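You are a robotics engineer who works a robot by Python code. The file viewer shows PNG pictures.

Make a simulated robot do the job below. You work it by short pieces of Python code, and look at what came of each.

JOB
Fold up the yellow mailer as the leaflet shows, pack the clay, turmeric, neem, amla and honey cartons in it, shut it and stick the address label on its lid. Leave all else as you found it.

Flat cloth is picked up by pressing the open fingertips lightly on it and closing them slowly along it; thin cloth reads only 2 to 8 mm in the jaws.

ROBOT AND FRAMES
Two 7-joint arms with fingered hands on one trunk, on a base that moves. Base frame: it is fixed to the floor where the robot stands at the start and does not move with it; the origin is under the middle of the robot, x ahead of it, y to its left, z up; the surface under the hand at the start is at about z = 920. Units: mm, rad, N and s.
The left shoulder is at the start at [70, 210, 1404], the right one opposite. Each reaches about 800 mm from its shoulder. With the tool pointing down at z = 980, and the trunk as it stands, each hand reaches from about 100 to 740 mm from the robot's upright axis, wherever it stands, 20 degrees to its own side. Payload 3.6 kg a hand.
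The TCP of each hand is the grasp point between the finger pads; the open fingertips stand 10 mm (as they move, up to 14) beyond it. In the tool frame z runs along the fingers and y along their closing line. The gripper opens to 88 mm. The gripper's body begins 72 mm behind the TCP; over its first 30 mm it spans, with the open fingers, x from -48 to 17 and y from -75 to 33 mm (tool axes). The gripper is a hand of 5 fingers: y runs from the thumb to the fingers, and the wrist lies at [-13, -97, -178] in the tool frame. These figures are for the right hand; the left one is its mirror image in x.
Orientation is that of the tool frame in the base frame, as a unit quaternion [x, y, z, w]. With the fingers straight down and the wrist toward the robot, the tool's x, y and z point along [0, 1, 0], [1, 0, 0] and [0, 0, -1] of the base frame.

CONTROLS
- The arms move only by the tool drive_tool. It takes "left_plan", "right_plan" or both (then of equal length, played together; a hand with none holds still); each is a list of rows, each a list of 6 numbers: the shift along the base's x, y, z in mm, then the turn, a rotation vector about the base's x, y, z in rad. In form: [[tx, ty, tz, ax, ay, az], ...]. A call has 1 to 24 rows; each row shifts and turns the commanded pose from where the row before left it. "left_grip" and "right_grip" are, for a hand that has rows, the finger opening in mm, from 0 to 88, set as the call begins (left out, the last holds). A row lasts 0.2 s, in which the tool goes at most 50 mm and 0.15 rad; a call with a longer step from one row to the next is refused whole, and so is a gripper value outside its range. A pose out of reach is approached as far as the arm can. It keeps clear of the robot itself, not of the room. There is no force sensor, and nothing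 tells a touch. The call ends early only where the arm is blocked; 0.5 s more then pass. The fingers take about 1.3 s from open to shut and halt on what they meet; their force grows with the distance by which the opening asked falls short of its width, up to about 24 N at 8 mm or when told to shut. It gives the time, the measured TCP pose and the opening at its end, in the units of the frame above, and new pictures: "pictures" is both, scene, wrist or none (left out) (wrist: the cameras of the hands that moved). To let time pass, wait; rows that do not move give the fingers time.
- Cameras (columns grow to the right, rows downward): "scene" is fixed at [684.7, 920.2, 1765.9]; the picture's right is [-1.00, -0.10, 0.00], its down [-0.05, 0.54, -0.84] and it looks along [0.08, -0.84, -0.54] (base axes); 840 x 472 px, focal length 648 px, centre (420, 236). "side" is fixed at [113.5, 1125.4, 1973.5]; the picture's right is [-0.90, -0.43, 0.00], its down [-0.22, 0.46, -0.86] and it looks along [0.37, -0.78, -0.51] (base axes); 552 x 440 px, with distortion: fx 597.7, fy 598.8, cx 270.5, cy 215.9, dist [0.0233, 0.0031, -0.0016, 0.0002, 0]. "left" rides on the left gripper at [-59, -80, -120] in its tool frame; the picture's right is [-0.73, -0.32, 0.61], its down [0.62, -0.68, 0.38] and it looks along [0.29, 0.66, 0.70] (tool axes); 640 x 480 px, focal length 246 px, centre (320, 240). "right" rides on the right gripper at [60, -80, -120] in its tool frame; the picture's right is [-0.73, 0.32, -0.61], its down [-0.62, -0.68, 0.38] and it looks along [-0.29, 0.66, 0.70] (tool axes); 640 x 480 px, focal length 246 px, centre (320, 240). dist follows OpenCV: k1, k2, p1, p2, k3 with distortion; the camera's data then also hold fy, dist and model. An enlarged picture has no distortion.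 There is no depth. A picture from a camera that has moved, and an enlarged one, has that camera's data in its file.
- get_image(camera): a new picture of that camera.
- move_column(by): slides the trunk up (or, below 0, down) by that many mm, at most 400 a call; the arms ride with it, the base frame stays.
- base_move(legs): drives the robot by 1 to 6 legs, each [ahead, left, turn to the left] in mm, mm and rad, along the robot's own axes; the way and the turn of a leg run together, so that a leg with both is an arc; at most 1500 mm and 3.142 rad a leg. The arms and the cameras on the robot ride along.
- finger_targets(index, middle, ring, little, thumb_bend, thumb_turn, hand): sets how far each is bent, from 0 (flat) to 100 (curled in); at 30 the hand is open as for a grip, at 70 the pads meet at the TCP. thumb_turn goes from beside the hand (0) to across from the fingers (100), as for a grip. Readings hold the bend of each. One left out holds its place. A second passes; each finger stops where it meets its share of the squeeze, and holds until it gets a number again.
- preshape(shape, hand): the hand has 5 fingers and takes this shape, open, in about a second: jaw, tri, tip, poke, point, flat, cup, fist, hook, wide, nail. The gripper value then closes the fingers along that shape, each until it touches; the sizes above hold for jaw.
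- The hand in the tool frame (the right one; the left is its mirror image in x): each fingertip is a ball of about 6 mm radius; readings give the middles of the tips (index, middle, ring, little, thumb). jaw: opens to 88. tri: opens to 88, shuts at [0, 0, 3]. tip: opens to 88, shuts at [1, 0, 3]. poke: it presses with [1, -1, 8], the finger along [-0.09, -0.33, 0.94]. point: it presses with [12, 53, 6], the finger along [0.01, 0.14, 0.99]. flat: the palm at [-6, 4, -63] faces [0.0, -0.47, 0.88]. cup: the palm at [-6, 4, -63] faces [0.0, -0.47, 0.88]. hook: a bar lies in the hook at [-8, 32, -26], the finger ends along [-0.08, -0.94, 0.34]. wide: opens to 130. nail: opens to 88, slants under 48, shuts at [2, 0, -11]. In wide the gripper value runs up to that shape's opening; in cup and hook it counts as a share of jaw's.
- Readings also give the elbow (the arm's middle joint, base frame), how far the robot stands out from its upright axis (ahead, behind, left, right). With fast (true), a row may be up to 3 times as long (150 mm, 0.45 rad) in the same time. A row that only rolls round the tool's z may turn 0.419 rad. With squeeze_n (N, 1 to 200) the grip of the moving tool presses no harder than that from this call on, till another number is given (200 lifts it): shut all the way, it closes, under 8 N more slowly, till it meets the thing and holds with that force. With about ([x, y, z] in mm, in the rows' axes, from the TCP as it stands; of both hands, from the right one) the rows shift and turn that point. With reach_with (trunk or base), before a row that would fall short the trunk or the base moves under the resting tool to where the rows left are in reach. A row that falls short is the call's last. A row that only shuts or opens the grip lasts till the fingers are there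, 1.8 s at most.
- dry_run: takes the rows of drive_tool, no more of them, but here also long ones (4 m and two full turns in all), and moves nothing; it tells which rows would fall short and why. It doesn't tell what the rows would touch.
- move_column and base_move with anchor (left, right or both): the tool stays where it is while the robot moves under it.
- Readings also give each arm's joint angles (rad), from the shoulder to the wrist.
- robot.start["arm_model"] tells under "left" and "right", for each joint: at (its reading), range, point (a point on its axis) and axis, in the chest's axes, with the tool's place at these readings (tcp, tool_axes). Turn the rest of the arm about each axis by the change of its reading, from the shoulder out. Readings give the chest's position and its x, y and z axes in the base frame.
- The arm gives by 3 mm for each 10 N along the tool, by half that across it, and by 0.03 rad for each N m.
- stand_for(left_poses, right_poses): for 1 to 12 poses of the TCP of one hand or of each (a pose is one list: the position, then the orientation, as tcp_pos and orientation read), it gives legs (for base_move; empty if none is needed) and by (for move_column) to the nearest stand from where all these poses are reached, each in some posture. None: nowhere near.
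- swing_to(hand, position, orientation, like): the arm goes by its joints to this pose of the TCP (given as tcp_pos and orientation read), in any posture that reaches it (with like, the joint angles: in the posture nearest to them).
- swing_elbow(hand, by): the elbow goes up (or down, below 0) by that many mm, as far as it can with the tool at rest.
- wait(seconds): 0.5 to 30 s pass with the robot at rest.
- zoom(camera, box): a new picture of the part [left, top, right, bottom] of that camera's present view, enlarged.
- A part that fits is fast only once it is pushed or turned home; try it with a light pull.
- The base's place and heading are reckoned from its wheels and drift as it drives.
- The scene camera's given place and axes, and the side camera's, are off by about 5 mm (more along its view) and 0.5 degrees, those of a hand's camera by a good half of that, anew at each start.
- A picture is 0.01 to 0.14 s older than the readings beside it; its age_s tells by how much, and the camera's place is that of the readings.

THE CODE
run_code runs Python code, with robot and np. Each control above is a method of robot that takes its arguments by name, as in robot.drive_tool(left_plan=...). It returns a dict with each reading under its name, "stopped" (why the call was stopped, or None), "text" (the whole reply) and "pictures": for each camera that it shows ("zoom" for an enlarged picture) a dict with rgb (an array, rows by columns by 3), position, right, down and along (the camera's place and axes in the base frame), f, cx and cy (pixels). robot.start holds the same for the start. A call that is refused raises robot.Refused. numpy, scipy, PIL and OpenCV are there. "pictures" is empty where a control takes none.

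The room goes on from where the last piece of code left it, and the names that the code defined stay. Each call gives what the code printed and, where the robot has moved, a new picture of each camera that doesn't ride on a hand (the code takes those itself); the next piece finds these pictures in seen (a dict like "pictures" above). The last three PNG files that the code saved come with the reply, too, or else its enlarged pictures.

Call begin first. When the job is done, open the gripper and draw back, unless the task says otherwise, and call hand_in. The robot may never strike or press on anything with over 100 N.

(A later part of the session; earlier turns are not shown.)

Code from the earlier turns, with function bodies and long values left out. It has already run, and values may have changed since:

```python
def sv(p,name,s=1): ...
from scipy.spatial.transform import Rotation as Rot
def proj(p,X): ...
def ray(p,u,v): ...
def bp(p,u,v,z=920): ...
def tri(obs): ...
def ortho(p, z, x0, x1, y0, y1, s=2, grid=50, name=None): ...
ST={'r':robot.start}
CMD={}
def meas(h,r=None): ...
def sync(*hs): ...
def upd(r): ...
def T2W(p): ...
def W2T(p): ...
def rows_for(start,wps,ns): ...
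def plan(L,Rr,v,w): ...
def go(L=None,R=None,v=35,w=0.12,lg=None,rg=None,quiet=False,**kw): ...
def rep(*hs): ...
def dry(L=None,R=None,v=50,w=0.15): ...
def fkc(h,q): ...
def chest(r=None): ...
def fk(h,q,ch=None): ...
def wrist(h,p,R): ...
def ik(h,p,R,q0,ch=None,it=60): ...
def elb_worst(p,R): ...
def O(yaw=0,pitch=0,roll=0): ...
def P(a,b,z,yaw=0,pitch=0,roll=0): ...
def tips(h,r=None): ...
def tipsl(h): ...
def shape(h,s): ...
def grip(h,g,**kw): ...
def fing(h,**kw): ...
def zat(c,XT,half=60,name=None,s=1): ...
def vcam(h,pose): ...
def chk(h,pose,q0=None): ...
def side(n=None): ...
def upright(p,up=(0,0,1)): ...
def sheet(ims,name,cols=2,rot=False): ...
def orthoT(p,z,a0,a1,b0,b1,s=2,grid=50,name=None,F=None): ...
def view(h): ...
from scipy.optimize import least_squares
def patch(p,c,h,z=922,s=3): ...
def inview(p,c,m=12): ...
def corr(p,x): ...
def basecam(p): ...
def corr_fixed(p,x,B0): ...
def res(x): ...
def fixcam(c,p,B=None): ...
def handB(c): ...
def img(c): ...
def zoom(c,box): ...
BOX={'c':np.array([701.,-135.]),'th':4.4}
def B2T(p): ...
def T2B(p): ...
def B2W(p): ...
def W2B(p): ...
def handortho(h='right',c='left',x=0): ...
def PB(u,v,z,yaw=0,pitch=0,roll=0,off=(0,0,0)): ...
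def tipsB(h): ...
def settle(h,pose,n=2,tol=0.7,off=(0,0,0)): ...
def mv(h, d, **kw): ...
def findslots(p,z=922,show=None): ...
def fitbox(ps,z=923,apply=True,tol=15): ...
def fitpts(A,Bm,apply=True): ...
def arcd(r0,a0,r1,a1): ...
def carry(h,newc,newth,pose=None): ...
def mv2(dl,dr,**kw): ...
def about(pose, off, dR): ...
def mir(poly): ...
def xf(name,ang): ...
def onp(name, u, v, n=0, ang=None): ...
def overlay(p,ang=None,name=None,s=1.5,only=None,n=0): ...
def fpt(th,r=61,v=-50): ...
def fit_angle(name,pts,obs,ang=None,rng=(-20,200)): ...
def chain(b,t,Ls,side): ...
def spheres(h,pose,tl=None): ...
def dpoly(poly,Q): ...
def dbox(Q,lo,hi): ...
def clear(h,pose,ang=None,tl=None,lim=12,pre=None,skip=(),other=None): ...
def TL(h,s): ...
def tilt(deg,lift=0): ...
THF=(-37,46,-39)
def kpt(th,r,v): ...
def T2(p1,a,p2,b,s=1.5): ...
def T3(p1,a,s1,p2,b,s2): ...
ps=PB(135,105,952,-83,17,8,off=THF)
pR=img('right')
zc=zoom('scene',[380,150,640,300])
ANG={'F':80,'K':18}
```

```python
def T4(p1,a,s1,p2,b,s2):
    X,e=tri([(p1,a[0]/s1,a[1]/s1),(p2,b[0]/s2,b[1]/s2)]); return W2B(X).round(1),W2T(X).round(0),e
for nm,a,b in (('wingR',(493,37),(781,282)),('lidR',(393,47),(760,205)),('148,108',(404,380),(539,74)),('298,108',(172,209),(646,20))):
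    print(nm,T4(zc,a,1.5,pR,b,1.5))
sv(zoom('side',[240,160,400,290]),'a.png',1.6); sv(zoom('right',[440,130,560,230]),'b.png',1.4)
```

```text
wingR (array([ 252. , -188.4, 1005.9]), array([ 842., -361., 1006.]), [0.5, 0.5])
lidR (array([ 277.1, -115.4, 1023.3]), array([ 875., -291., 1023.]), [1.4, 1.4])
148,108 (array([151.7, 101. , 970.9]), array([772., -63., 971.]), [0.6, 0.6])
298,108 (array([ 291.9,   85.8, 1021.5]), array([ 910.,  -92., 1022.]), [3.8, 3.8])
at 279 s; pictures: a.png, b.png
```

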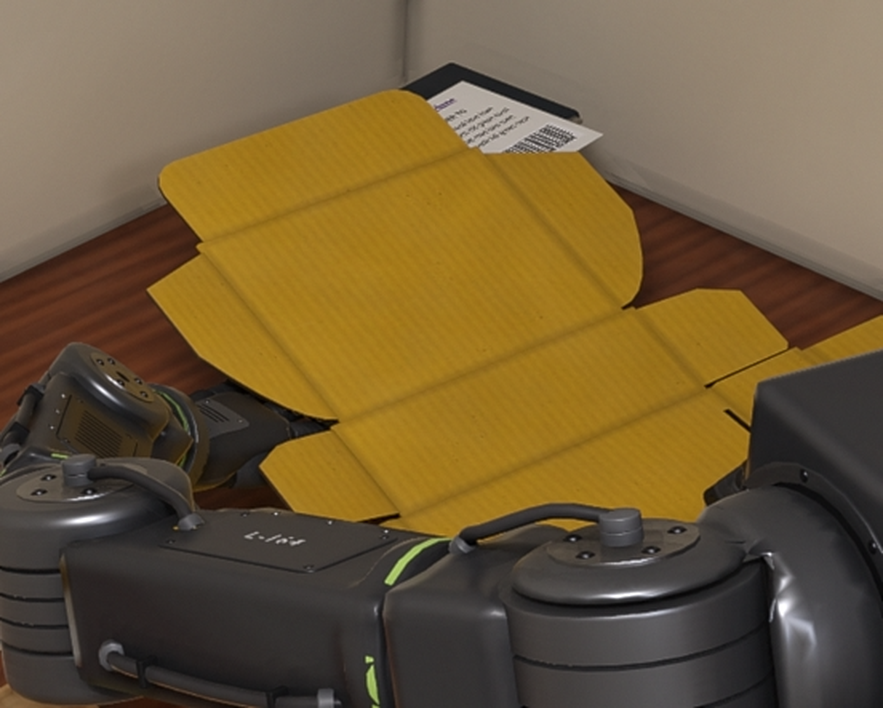

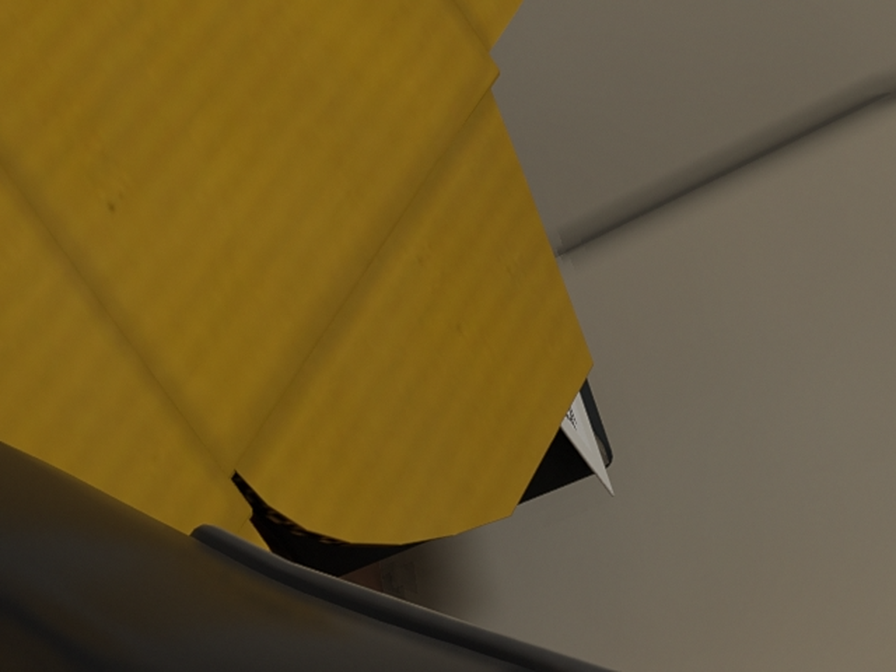

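```python
mv('left',[-5,0,15],v=6,quiet=True)
mv('right',[0,0,85],v=12)
pR=img('right'); zc=zoom('scene',[380,130,640,300])
overlay(pR,name='a.png',only=['base']); overlay(zc,name='b.png',only=['base'])
```

```text
R t282 T [ 517.1 -147.4 1016.2] err [ 0.4 -0.1 -0.8] rot [-0.1 -0.1  0. ] g 87.3 elbT [ 229. -376. 1184.] q [ 1.2   0.98 -1.33  2.3   0.88 -1.29  0.96]
at 282 s; pictures: scene, side, a.png, b.png
```

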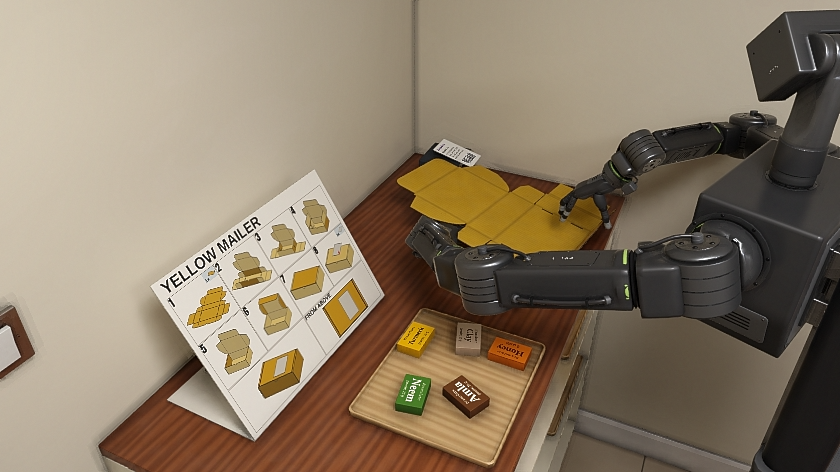

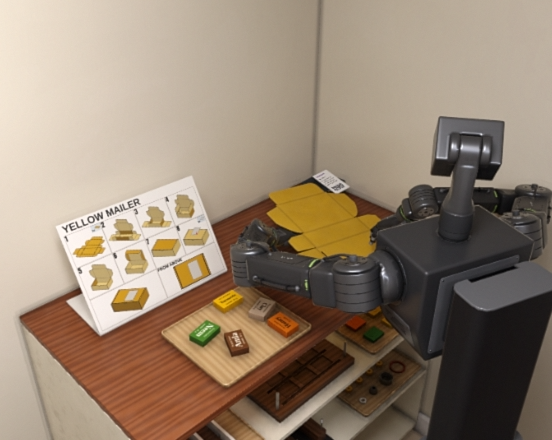

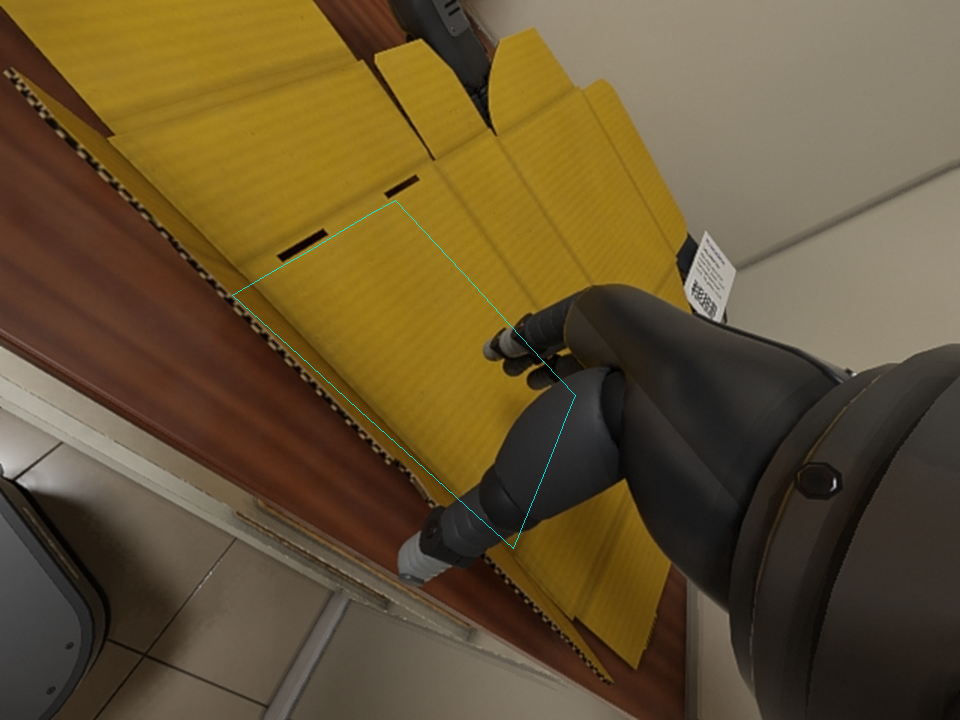

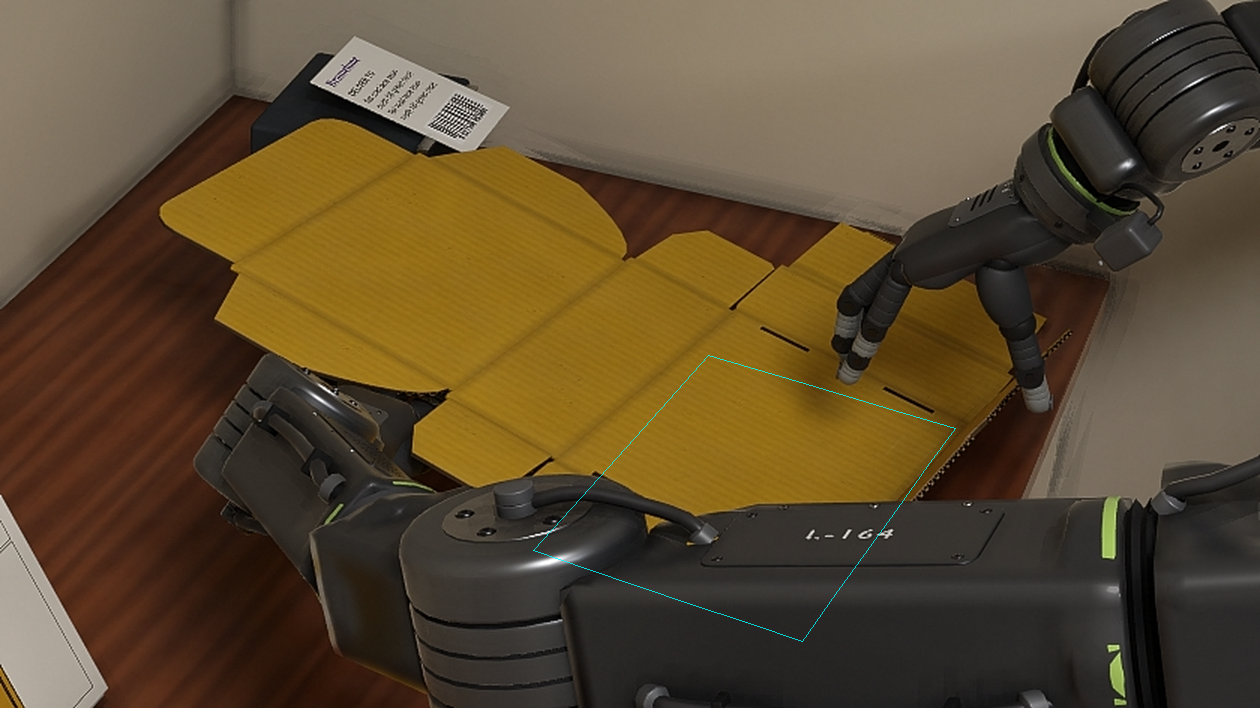

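```python
z1=zoom('scene',[410,125,520,195]); z2=zoom('right',[420,130,530,230]); z3=zoom('side',[295,155,370,215])
sv(z1,'a.png',1.4); sv(z2,'b.png',1.4); sv(z3,'c.png',1.6)
```

```text
at 282 s; pictures: a.png, b.png, c.png
```

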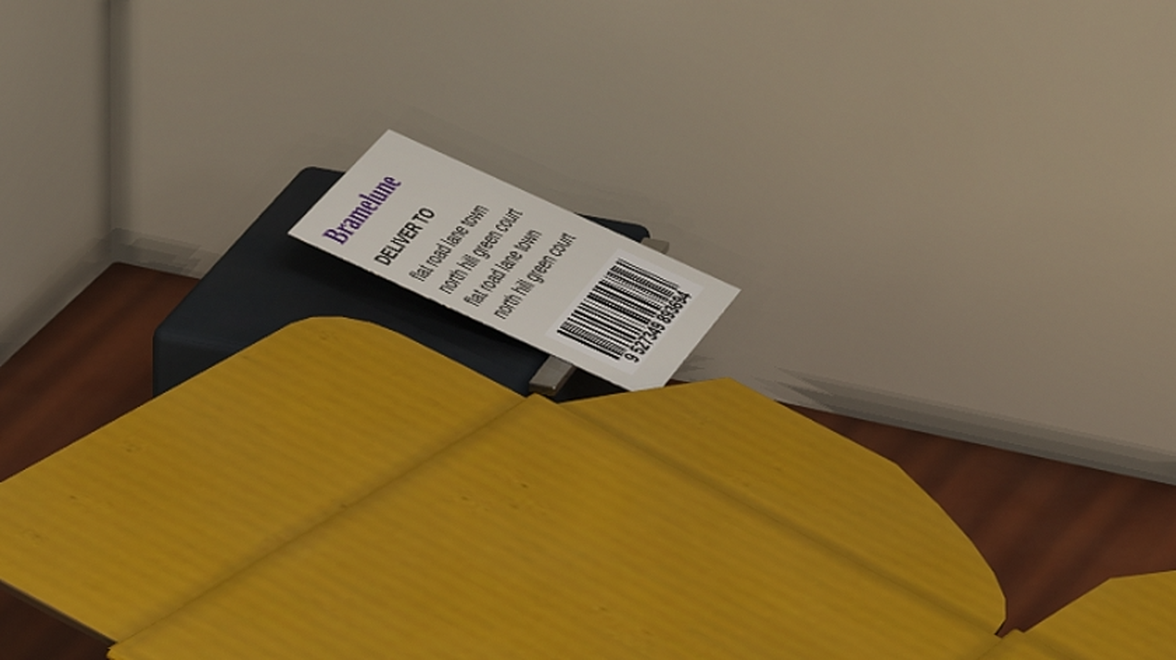

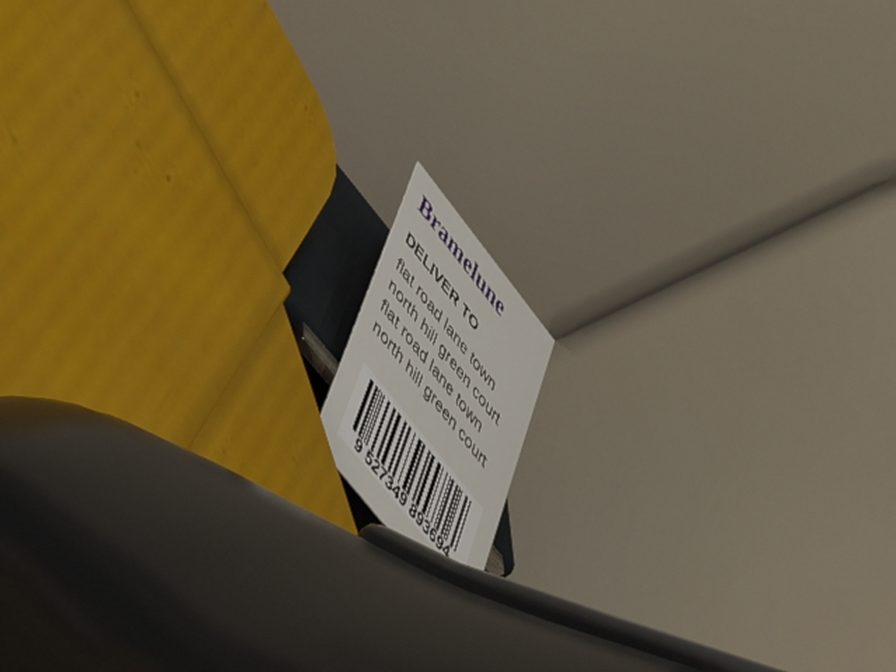

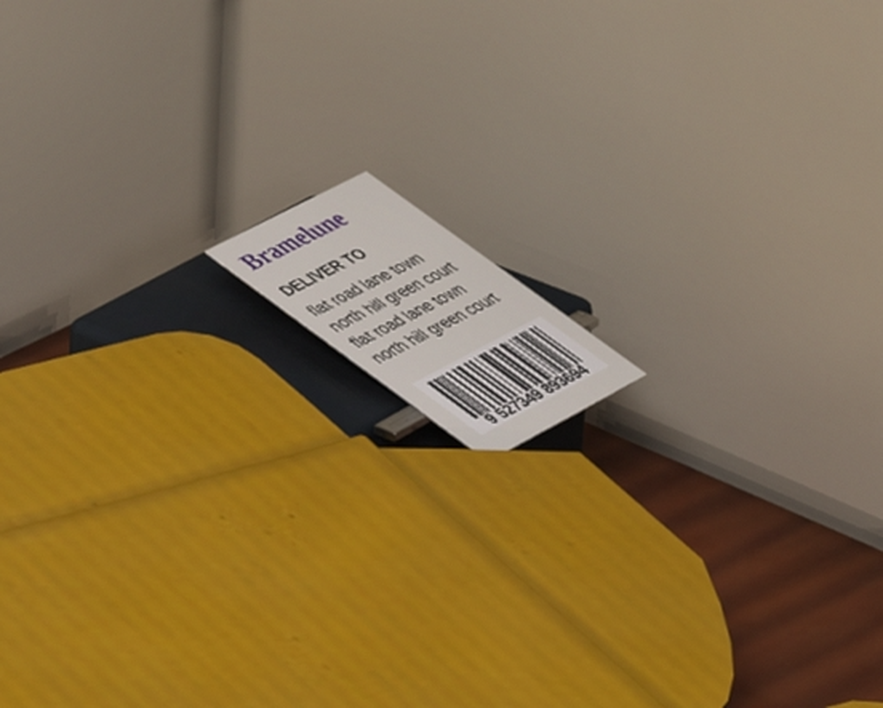

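```python
def fit6(obs,free=(),ang=None,flat=False,apply=False):
    # obs: (panel,u,v,n,pic,px,py)
    ang=dict(ANG if ang is None else ang)
    def model(x):
        a=dict(ang); a.update({k:x[6+i] for i,k in enumerate(free)})
        Rr=Rot.from_euler('xyz',[0,0,x[5]] if flat else x[3:6],degrees=True); c=np.array([0,0,921.5])
        return a,lambda Q: Rr.apply(np.asarray(Q)-c)+c+([x[0],x[1],0] if flat else x[:3])
    def rs(x):
        a,f=model(x); r=[]
        for k,u,v,n,p,px,py in obs:
            o,d=ray(p,px,py); r+=list(np.cross(B2W(f(onp(k,u,v,n,a)))-o,d))
        return np.r_[r,1e-3*x[:6],[1e-3*(x[6+i]-ang.get(k,0)) for i,k in enumerate(free)]]
    so=least_squares(rs,np.r_[np.zeros(6),[ang.get(k,0) for k in free]]); x=so.x
    print('shift',x[:3].round(1),'rpy',x[3:6].round(1),{k:round(float(x[6+i]),1) for i,k in enumerate(free)},'res',np.linalg.norm(so.fun[:3*len(obs)].reshape(-1,3),axis=1).round(1))
    if apply:
        BOX['c']=B2T([x[0],x[1],0])[:2]; BOX['th']+=x[5]; ANG.update(model(x)[0]); print(BOX)
    return x
def ob(p,s,*L): return [(k,u,v,n,p,px/s,py/s) for k,u,v,n,px,py in L]
o=ob(pR,1.5,('base',56,112,1.5,417,177),('base',24,112,1.5,387,194),('base',-24,112,1.5,326,231),('base',-56,112,1.5,279,258),('lid',298,108,1.5,581,90),('lid',148,108,1.5,497,134),('eFL',-129,187,0,10,72))
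o+=ob(zc,1.5,('base',56,-112,1.5,761,327),('base',24,-112,1.5,808,350),('base',-24,-112,1.5,884,389),('base',-56,-112,1.5,934,411),('lid',298,108,1.5,232,266),('lid',298,-108,1.5,418,153),('lid',148,108,1.5,452,391))
x=fit6(o,('K','F','lid'),apply=True)
```

```text
shift [-6.1 -2.4 29.6] rpy [  5.5 -10.   -2.9] {'K': 2.5, 'F': 66.5, 'lid': -1.5} res [1.3 1.4 1.  0.7 3.1 1.7 0.1 1.1 1.9 0.7 0.9 2.6 1.  1. ]
{'c': array([ 604.6 , -149.43]), 'th': np.float64(-8.812883183637952)}
at 282 s; pictures: none, as the robot has not moved
```

```python
go(R=PB(-5,10,1025,0,0)); go(R=PB(-5,10,972,0,0),v=12)
I=[]
for zz in (962,950,938,928):
    go(R=PB(-5,10,zz,0,0),v=4); I.append(zoom('scene',[380,120,640,290]))
print(tipsB('right'),tipsB('left'))
sheet(I,'a.png'); pR=img('right'); overlay(pR,name='b.png',only=['base'])
```

```text
R t284 T [ 601.8 -138.4 1023.2] err [ 0.6  0.4 -1.8] rot [-0.2  0.3  0.4] g 87.3 elbT [ 301. -351. 1215.] q [ 1.42  0.76 -1.55  2.03  0.85 -1.26  1.17]
R t285 T [ 602.  -138.3  971.1] err [ 0.8  0.4 -0.9] rot [-0.2  0.1  0.2] g 87.3 elbT [ 300. -345. 1191.] q [ 1.33  0.74 -1.61  1.98  0.72 -1.18  1.21]
R t286 T [ 602.6 -139.5  961.9] err [ 1.4 -0.7 -0.1] rot [-0.2 -0.3  0.3] g 87.3 elbT [ 301. -345. 1187.] q [ 1.31  0.74 -1.62  1.97  0.69 -1.16  1.22]
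R t288 T [ 602.7 -139.   951.5] err [ 1.5 -0.3  1.5] rot [-0.2 -0.6  0.4] g 86.7 elbT [ 300. -345. 1180.] q [ 1.28  0.74 -1.62  1.96  0.65 -1.15  1.23]
R t289 T [ 602.8 -139.3  941.1] err [ 1.6 -0.5  3.1] rot [-0.4 -1.   0.2] g 87.1 elbT [ 301. -341. 1173.] q [ 1.26  0.74 -1.63  1.95  0.62 -1.13  1.24]
R t290 T [ 603.2 -138.2  930.9] err [2.  0.5 2.9] rot [-0.4 -1.2  0.2] g 86.8 elbT [ 297. -341. 1169.] q [ 1.24  0.73 -1.63  1.93  0.59 -1.12  1.25]
[[ 44.88  15.74 929.71]
 [ 45.96   1.34 928.98]
 [ 46.66 -11.75 931.73]
 [ 44.16 -25.2  948.23]
 [-53.89  10.71 928.12]] [[164.06  82.74 964.25]
 [185.09  76.41 966.31]
 [201.1   91.48 961.84]
 [212.99 113.28 974.77]
 [133.24 112.78 970.89]]
at 290 s; pictures: scene, side, a.png, b.png
```

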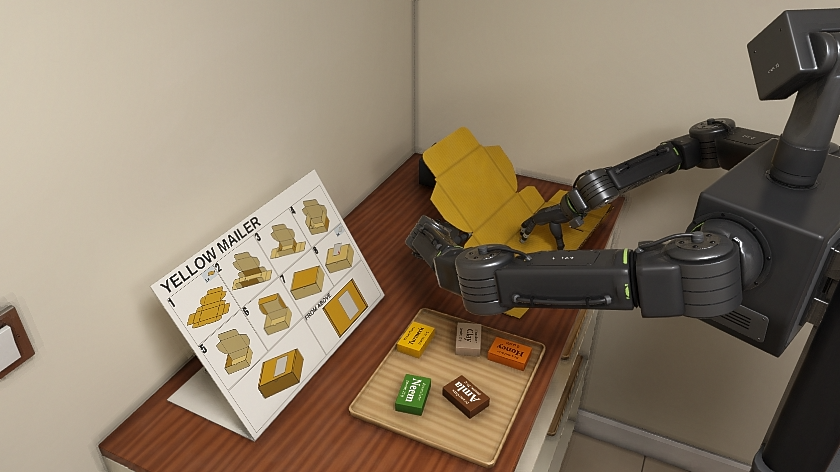

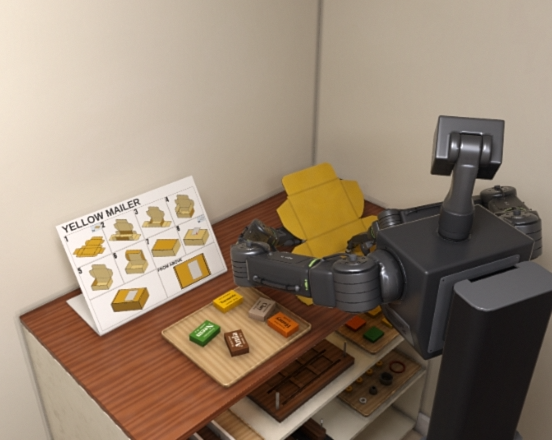

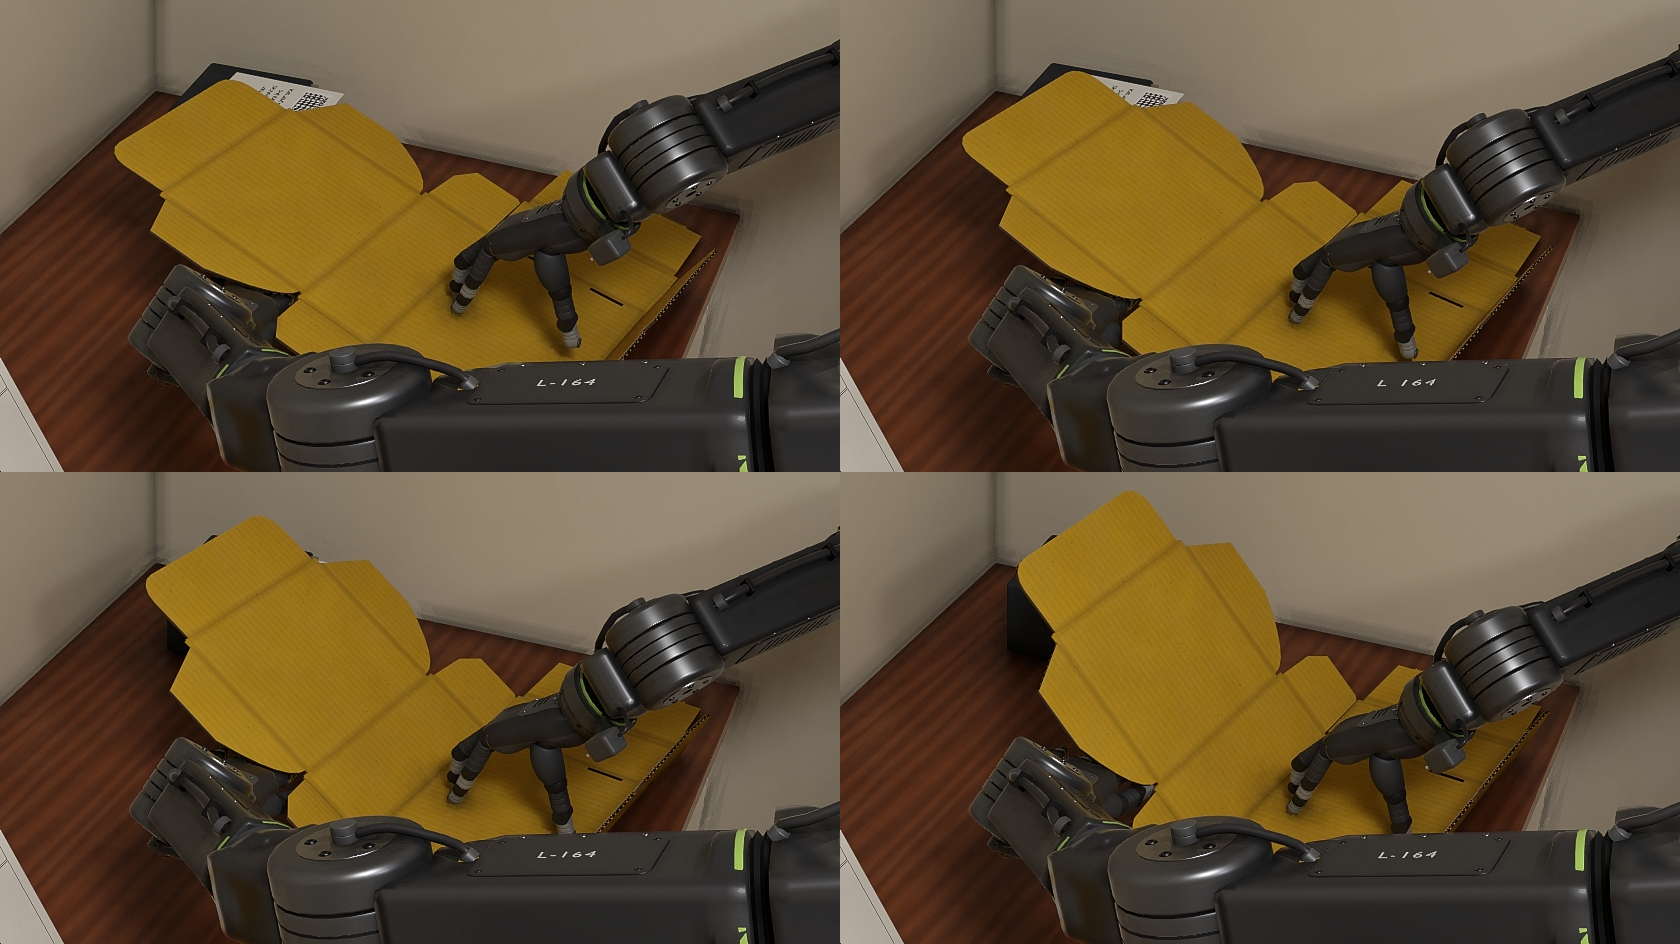

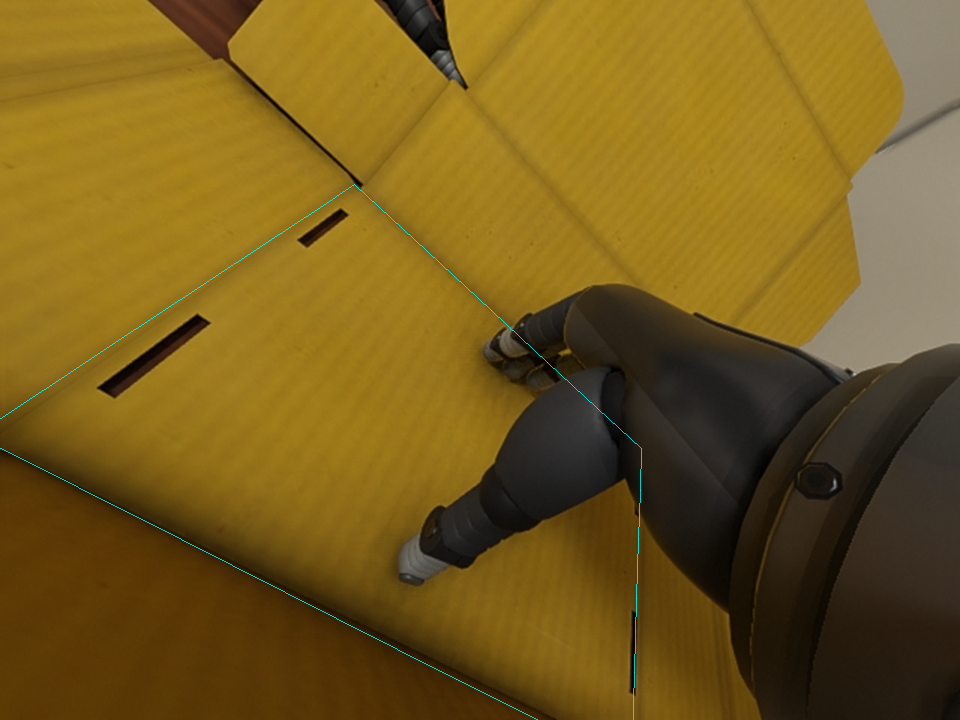

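```python
fitbox([pR]); mv('right',[0,0,-2.5],quiet=True)
wp=[PB(*kpt(th,r_,v_),yw,pt,ro,off=THF) for th,r_,v_,yw,pt,ro in ((45,84,100,-81,17,6),(52,90,85,-85,17,3),(65,90,80,-88,16,0),(80,90,78,-90,15,0),(94,90,78,-90,15,0))]
for w_,th in zip(wp,(45,52,65,80,94)): print(clear('left',w_,ang={'F':66,'K':th+6},lim=8,other=(CMD['right'],)),'|',chk('left',w_))
dry(L=wp)
go(L=wp,v=7); print(tipsB('left')); rep('right')
pR=img('right'); fitbox([pR]); ANG={'F':66,'K':98}; overlay(pR,name='a.png'); zc=zoom('scene',[380,90,680,320]); overlay(zc,name='b.png')
```

```text
n 3 shift [ 0.5 -2. ] turn 0.78 res 1.2
{'c': array([ 604.77, -151.5 ]), 'th': np.float64(-8.035063848316572)}
lid:idx0=3 wL:palm=-8 | e0.1 q[ 1.27  0.38 -1.6   0.86  2.34 -0.64 -1.3 ] elb[ 578.  296. 1162.] wr[ 785.  108. 1076.]
lid:thumbT=5 wL:palm=-1 | e0.0 q[ 1.28  0.27 -1.55  0.67  2.38 -0.82 -1.38] elb[ 575.  261. 1163.] wr[ 799.   90. 1086.]
lid:thumbT=6 | e0.1 q[ 1.31  0.27 -1.57  0.69  2.39 -0.89 -1.35] elb[ 577.  259. 1170.] wr[ 797.   81. 1097.]
lid:thumbT=7 | e0.0 q[ 1.34  0.34 -1.62  0.88  2.36 -0.83 -1.26] elb[ 582.  280. 1179.] wr[ 781.   78. 1107.]
lid:thumbT=7 | e0.0 q[ 1.35  0.42 -1.67  1.06  2.34 -0.74 -1.18] elb[ 584.  303. 1184.] wr[ 759.   81. 1108.]
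every row is in reach
left fingertips at the last pose, as now bent (base frame): [[621.0, -360.0, 1002.0], [633.0, -377.0, 1002.0], [655.0, -376.0, 998.0], [680.0, -368.0, 1007.0], [619.0, -316.0, 1012.0]]
L t295 T [725.7 -54.7 961.4] err [-1.5  0.6 -0.3] rot [-0.2  0.3  0.5] g 0.0 elbT [ 585.  308. 1187.] q [ 1.36  0.44 -1.67  1.09  2.34 -0.73 -1.17]
[[  96.78   40.67 1003.1 ]
 [ 116.06   30.01 1002.11]
 [ 134.15   41.83  998.84]
 [ 152.04   59.9  1006.73]
 [  75.14   76.41 1012.93]]
R t295 T [ 601.1 -139.1  930.4] err [-0.1 -0.3  4.9] rot [-0.4 -1.3  0.2] g 81.2 elbT [ 297. -343. 1166.] q [ 1.24  0.73 -1.63  1.94  0.59 -1.12  1.25]
n 3 shift [-0.1 -0.3] turn 0.16 res 0.6
{'c': array([ 604.64, -151.83]), 'th': np.float64(-7.878684985170998)}
at 297 s; pictures: scene, side, a.png, b.png
```

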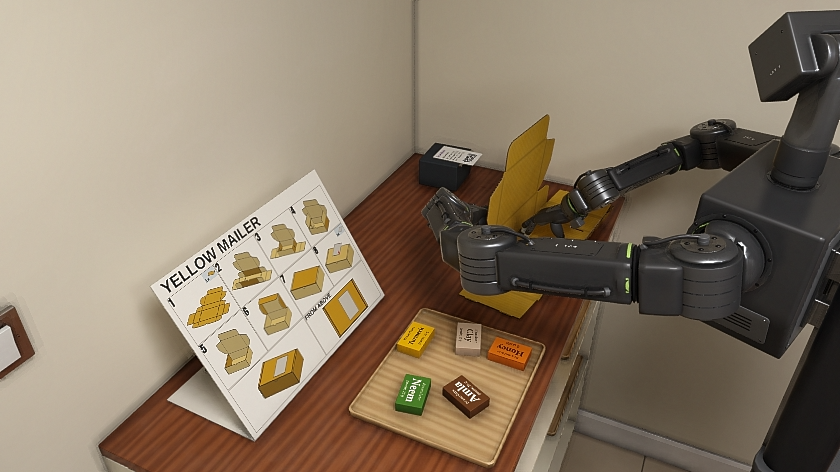

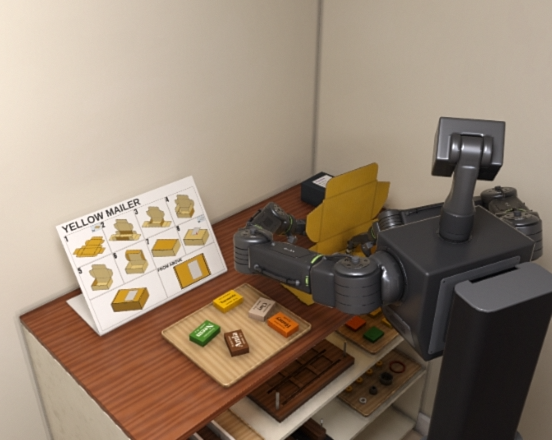

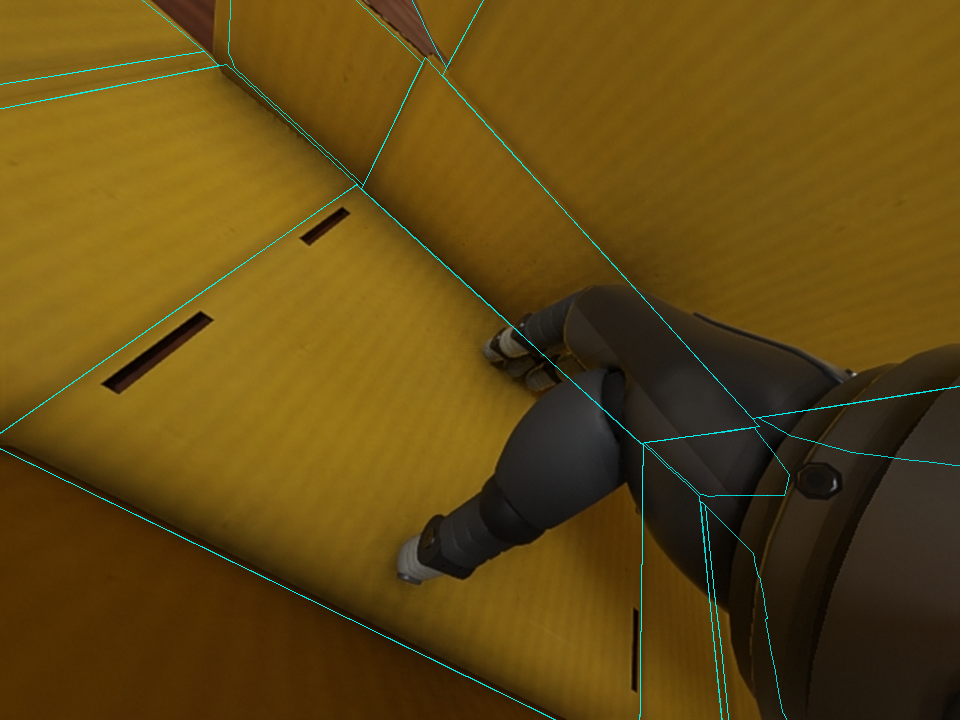

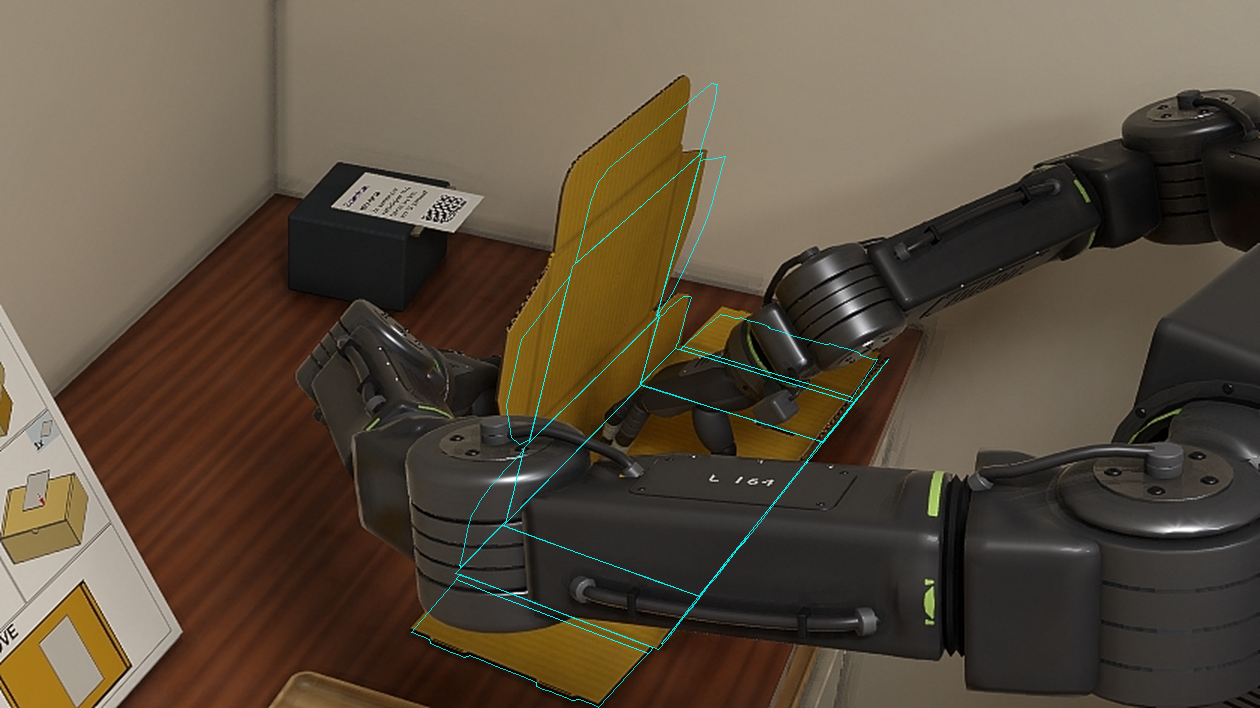

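```python
go(L=[PB(*kpt(th,90,78),-88,15,0,off=THF) for th in (80,65,50,40)],v=10)
robot.wait(seconds=1)
zc=zoom('scene',[380,90,680,320]); pR=img('right'); ANG={'F':66,'K':55}; overlay(zc,name='b.png'); overlay(pR,name='a.png')
for u in (-20,-32,-44):
  for pit in (12,20,28):
    ps=PB(u,0,932,0,pit); print(u,pit,clear('right',ps,ang={'F':66,'K':132},tl=TL('right','jaw0'),lim=20,skip=('table','base')))
```

```text
L t301 T [787.9 -61.7 940. ] err [-12.3   2.5  10.2] rot [-0.1  0.1  0.1] g 0.0 elbT [ 556.  192. 1165.] q [ 1.29  0.05 -1.5   0.22  2.41 -1.08 -1.53]
-20 12 lid:mid0=-3 tuck:wr6=-1
-20 20 F:palm=9 lid:mid0=4
-20 28 F:palm=-5 lid:mid0=12
-32 12 F:palm=17 lid:mid0=6 tuck:wr6=7
-32 20 F:palm=6 lid:mid0=13
-32 28 F:palm=-3
-44 12 F:thumb1=9 lid:mid0=15 tuck:wr6=17
-44 20 F:thumb1=3
-44 28 F:thumb0=-6
at 303 s; pictures: scene, side, b.png, a.png
```

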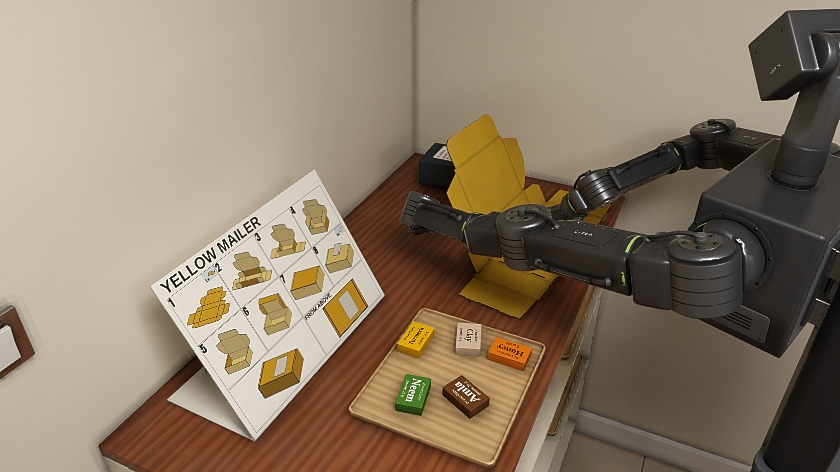

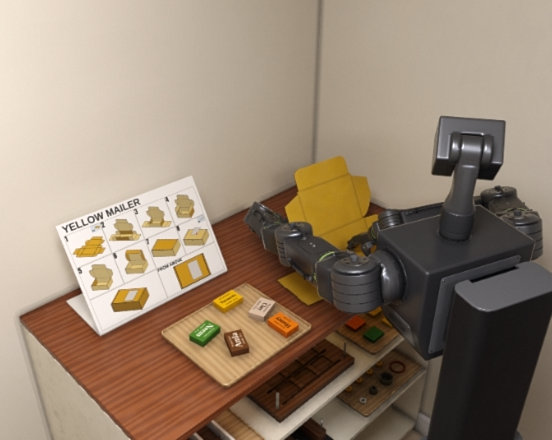

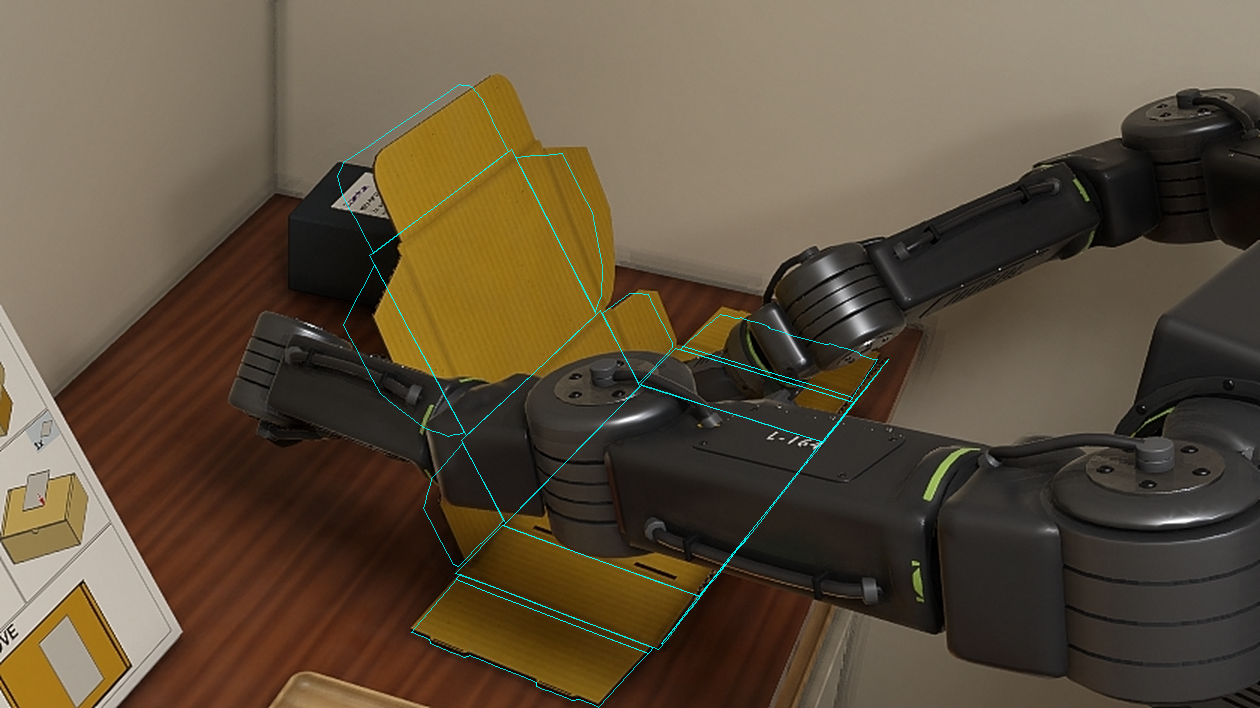

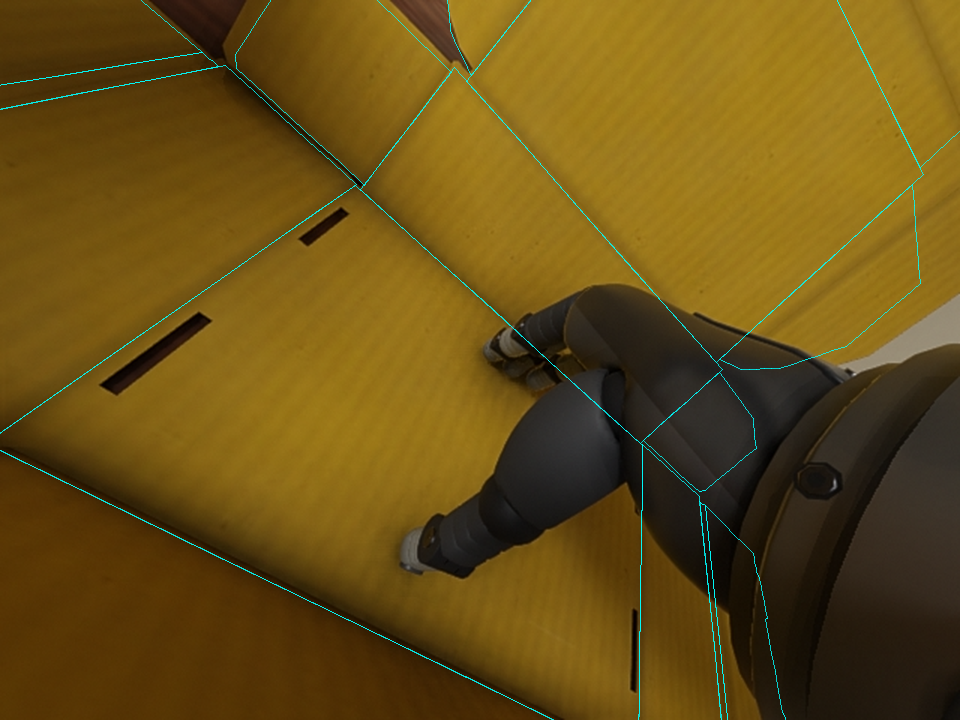

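```python
print(ST['r']['text'][-400:])
sync('left'); go(L=PB(*kpt(62,90,85),-84,15,0,off=THF),v=10)
print('resid',W2T(meas('left')[0]-CMD['left'][0])); 
mv('right',[0,0,25],v=10,quiet=True); grip('right',0); robot.wait(seconds=0.5)
go(R=PB(-25,5,950,0,10)); ps=PB(-34,5,940,0,18); go(R=ps); settle('right',ps); print(tipsB('right'))
mv('right',[0,0,-13],v=4); print(tipsB('right'))
pR=img('right'); fitbox([pR]); ANG={'F':66,'K':68}; overlay(pR,name='a.png')
```

```text
237, 0.728, -1.63, 1.93, 0.595, -1.117, 1.248]
right_elbow: [165.8, -423.1, 1167.2]
left joints allow a turn about the tool's z of: [0.0, 0.0]
trunk travel left (down, up): [-785.0, 155.0]
robot x, y, heading: [180.6, 72.8, -0.695]
stands out: [736.0, 267.0, 269.0, 455.0]
chest position: [183.9, 72.2, 1250.3]
chest axes: [[0.7687, -0.6396, -0.0014], [0.6396, 0.7687, 0.0002], [0.001, -0.0011, 1.0]]
L t306 T [773.6 -50.4 951.1] err [ 1.   0.5 -0.3] rot [-0.  -0.3  0.3] g 0.0 elbT [ 581.  282. 1173.] q [ 1.32  0.35 -1.6   0.84  2.33 -0.78 -1.22]
resid [ 1.05  0.51 -0.29]
R t315 T [ 580.5 -144.2  948. ] err [-0.  -0.8 -2. ] rot [-0.1 -0.1  0. ] g 0.0 elbT [ 268. -359. 1163.] q [ 1.2   0.84 -1.63  2.12  0.36 -1.13  1.36]
R t316 T [ 571.3 -143.2  939.2] err [-0.3 -1.  -0.8] rot [-0.2  0.2 -0.2] g 0.0 elbT [ 250. -360. 1148.] q [ 1.11  0.87 -1.67  2.17  0.08 -1.13  1.49]
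[[-25.58  13.17 938.45]
 [-32.71  -1.31 938.02]
 [-30.69 -17.9  941.17]
 [-32.86 -30.35 951.78]
 [-28.51   7.79 941.01]]
R t318 T [ 572.4 -139.2  931.7] err [0.1 1.2 3. ] rot [-0.1 -0.   0. ] g 0.0 elbT [ 250. -358. 1146.] q [ 1.09  0.86 -1.67  2.15  0.06 -1.12  1.5 ]
[[-25.96  15.38 930.4 ]
 [-33.04   0.88 929.91]
 [-30.99 -15.72 933.03]
 [-33.16 -28.19 943.61]
 [-28.88   9.99 932.93]]
too few [[ 32.31 110.39]]
at 318 s; pictures: scene, side, a.png
```

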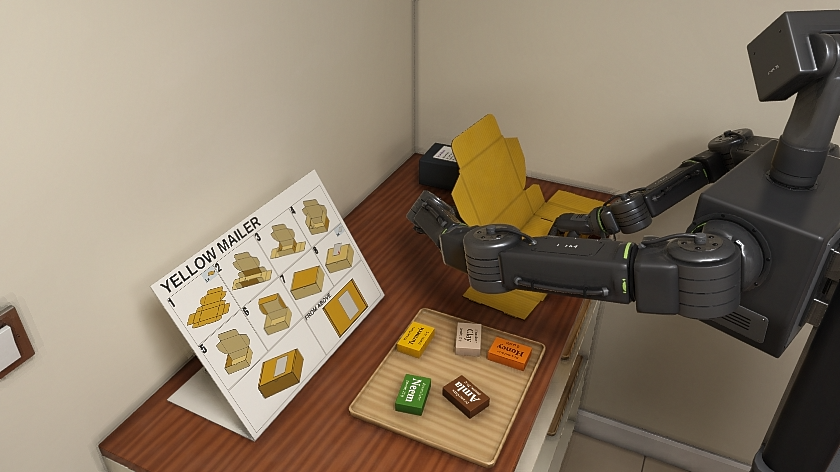

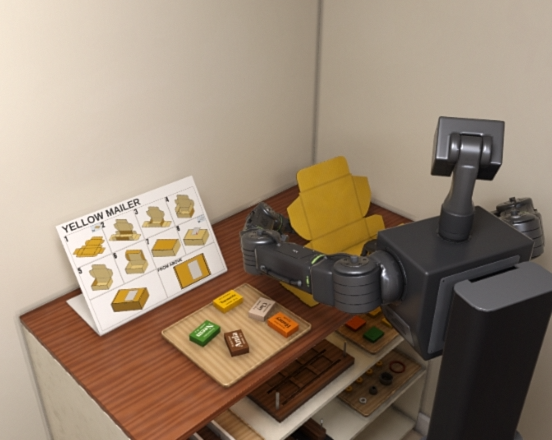

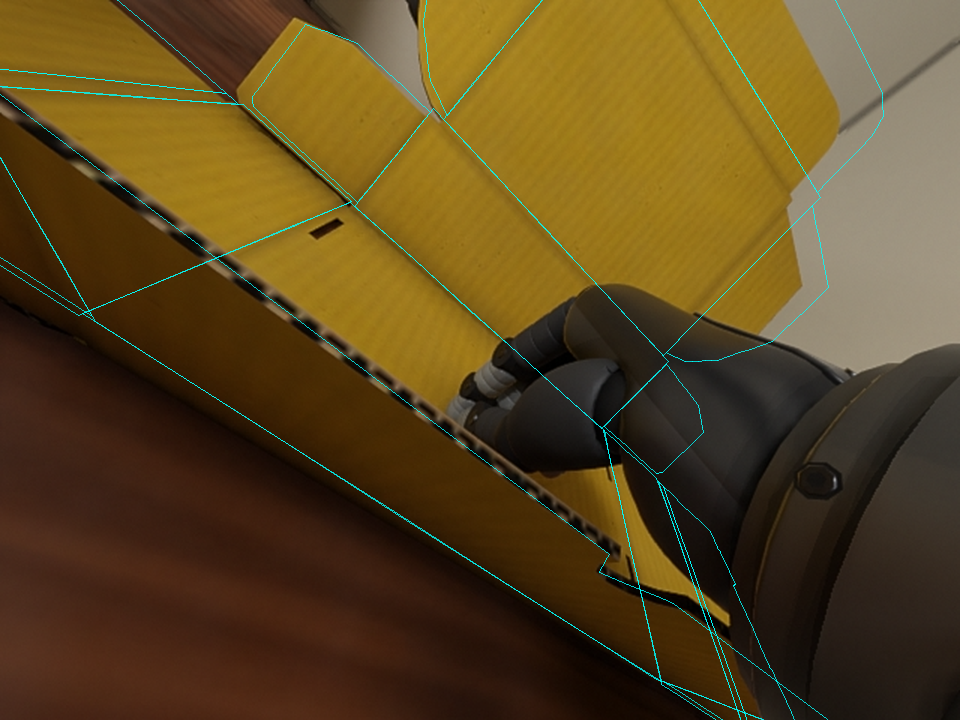

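```python
zc=zoom('scene',[380,90,680,320]); sv(zc,'c.png',1.5)
o=ob(pR,1.5,('base',56,112,1.5,341,221),('base',24,112,1.5,311,237),('SL',78,188.5,1.5,236,102),('lid',148,108,1.5,441,120),('lid',298,-108,1.5,792,197),('F',-147,10,0,617,552),('eKL',130,187,1.5,294,18))
x=fit6(o,('K','F','lid'),flat=True,apply=True)
mv('right',[0,0,-2],quiet=True)
wp=[PB(*kpt(th,r_,75),yw,15,0,off=THF) for th,r_,yw in ((70,90,-86),(85,90,-88),(100,88,-90),(112,86,-90),(124,85,-90))]
for w_,th in zip(wp,(70,85,100,112,124)): print(clear('left',w_,ang={'F':66,'K':th+4},lim=8,other=(CMD['right'],)),'|',chk('left',w_))
go(L=wp,v=7); print(tipsB('left')); rep('right'); robot.wait(seconds=1.5)
pR=img('right'); ANG['K']=128; overlay(pR,name='a.png'); zc=zoom('scene',[380,90,680,320]); overlay(zc,name='b.png')
```

```text
shift [-2.8 -1.5 -0. ] rpy [0.  0.  1.6] {'K': 65.8, 'F': 69.8, 'lid': -4.4} res [1.5 1.5 1.1 1.  1.1 2.3 1.1]
{'c': array([ 601.71, -152.95]), 'th': np.float64(-6.308148126419473)}
lid:thumbT=1 wL:thumb1=6 | e0.0 q[ 1.33  0.37 -1.63  0.94  2.31 -0.73 -1.15] elb[ 582.  290. 1176.] wr[ 774.   82. 1103.]
lid:thumbT=1 | e0.2 q[ 1.35  0.43 -1.65  1.08  2.28 -0.7  -1.1 ] elb[ 584.  306. 1182.] wr[ 757.   82. 1108.]
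lid:thumbT=1 | e0.3 q[ 1.35  0.46 -1.68  1.18  2.26 -0.66 -1.07] elb[ 584.  318. 1183.] wr[ 739.   82. 1106.]
lid:thumbT=1 | e0.3 q[ 1.35  0.49 -1.71  1.27  2.23 -0.6  -1.03] elb[ 583.  327. 1183.] wr[ 723.   84. 1098.]
K:thumbT=7 lid:thumbT=1 | e0.0 q[ 1.35  0.51 -1.74  1.34  2.21 -0.54 -1.  ] elb[ 582.  334. 1182.] wr[ 708.   86. 1089.]
L t323 T [679.2 -50.  943.2] err [-0.6  1.6  0.8] rot [-0.1  0.2  0.5] g 0.0 elbT [ 578.  337. 1185.] q [ 1.35  0.53 -1.73  1.37  2.18 -0.53 -0.97]
[[ 56.26  38.68 984.79]
 [ 75.55  28.04 983.82]
 [ 93.55  38.3  980.51]
 [111.5   57.95 988.54]
 [ 32.57  74.8  993.17]]
R t323 T [ 572.6 -140.2  930.2] err [0.3 0.2 3.5] rot [-0.1 -0.2  0. ] g 0.0 elbT [ 251. -360. 1141.] q [ 1.09  0.86 -1.67  2.14  0.05 -1.11  1.5 ]
at 324 s; pictures: scene, side, c.png, a.png, b.png
```

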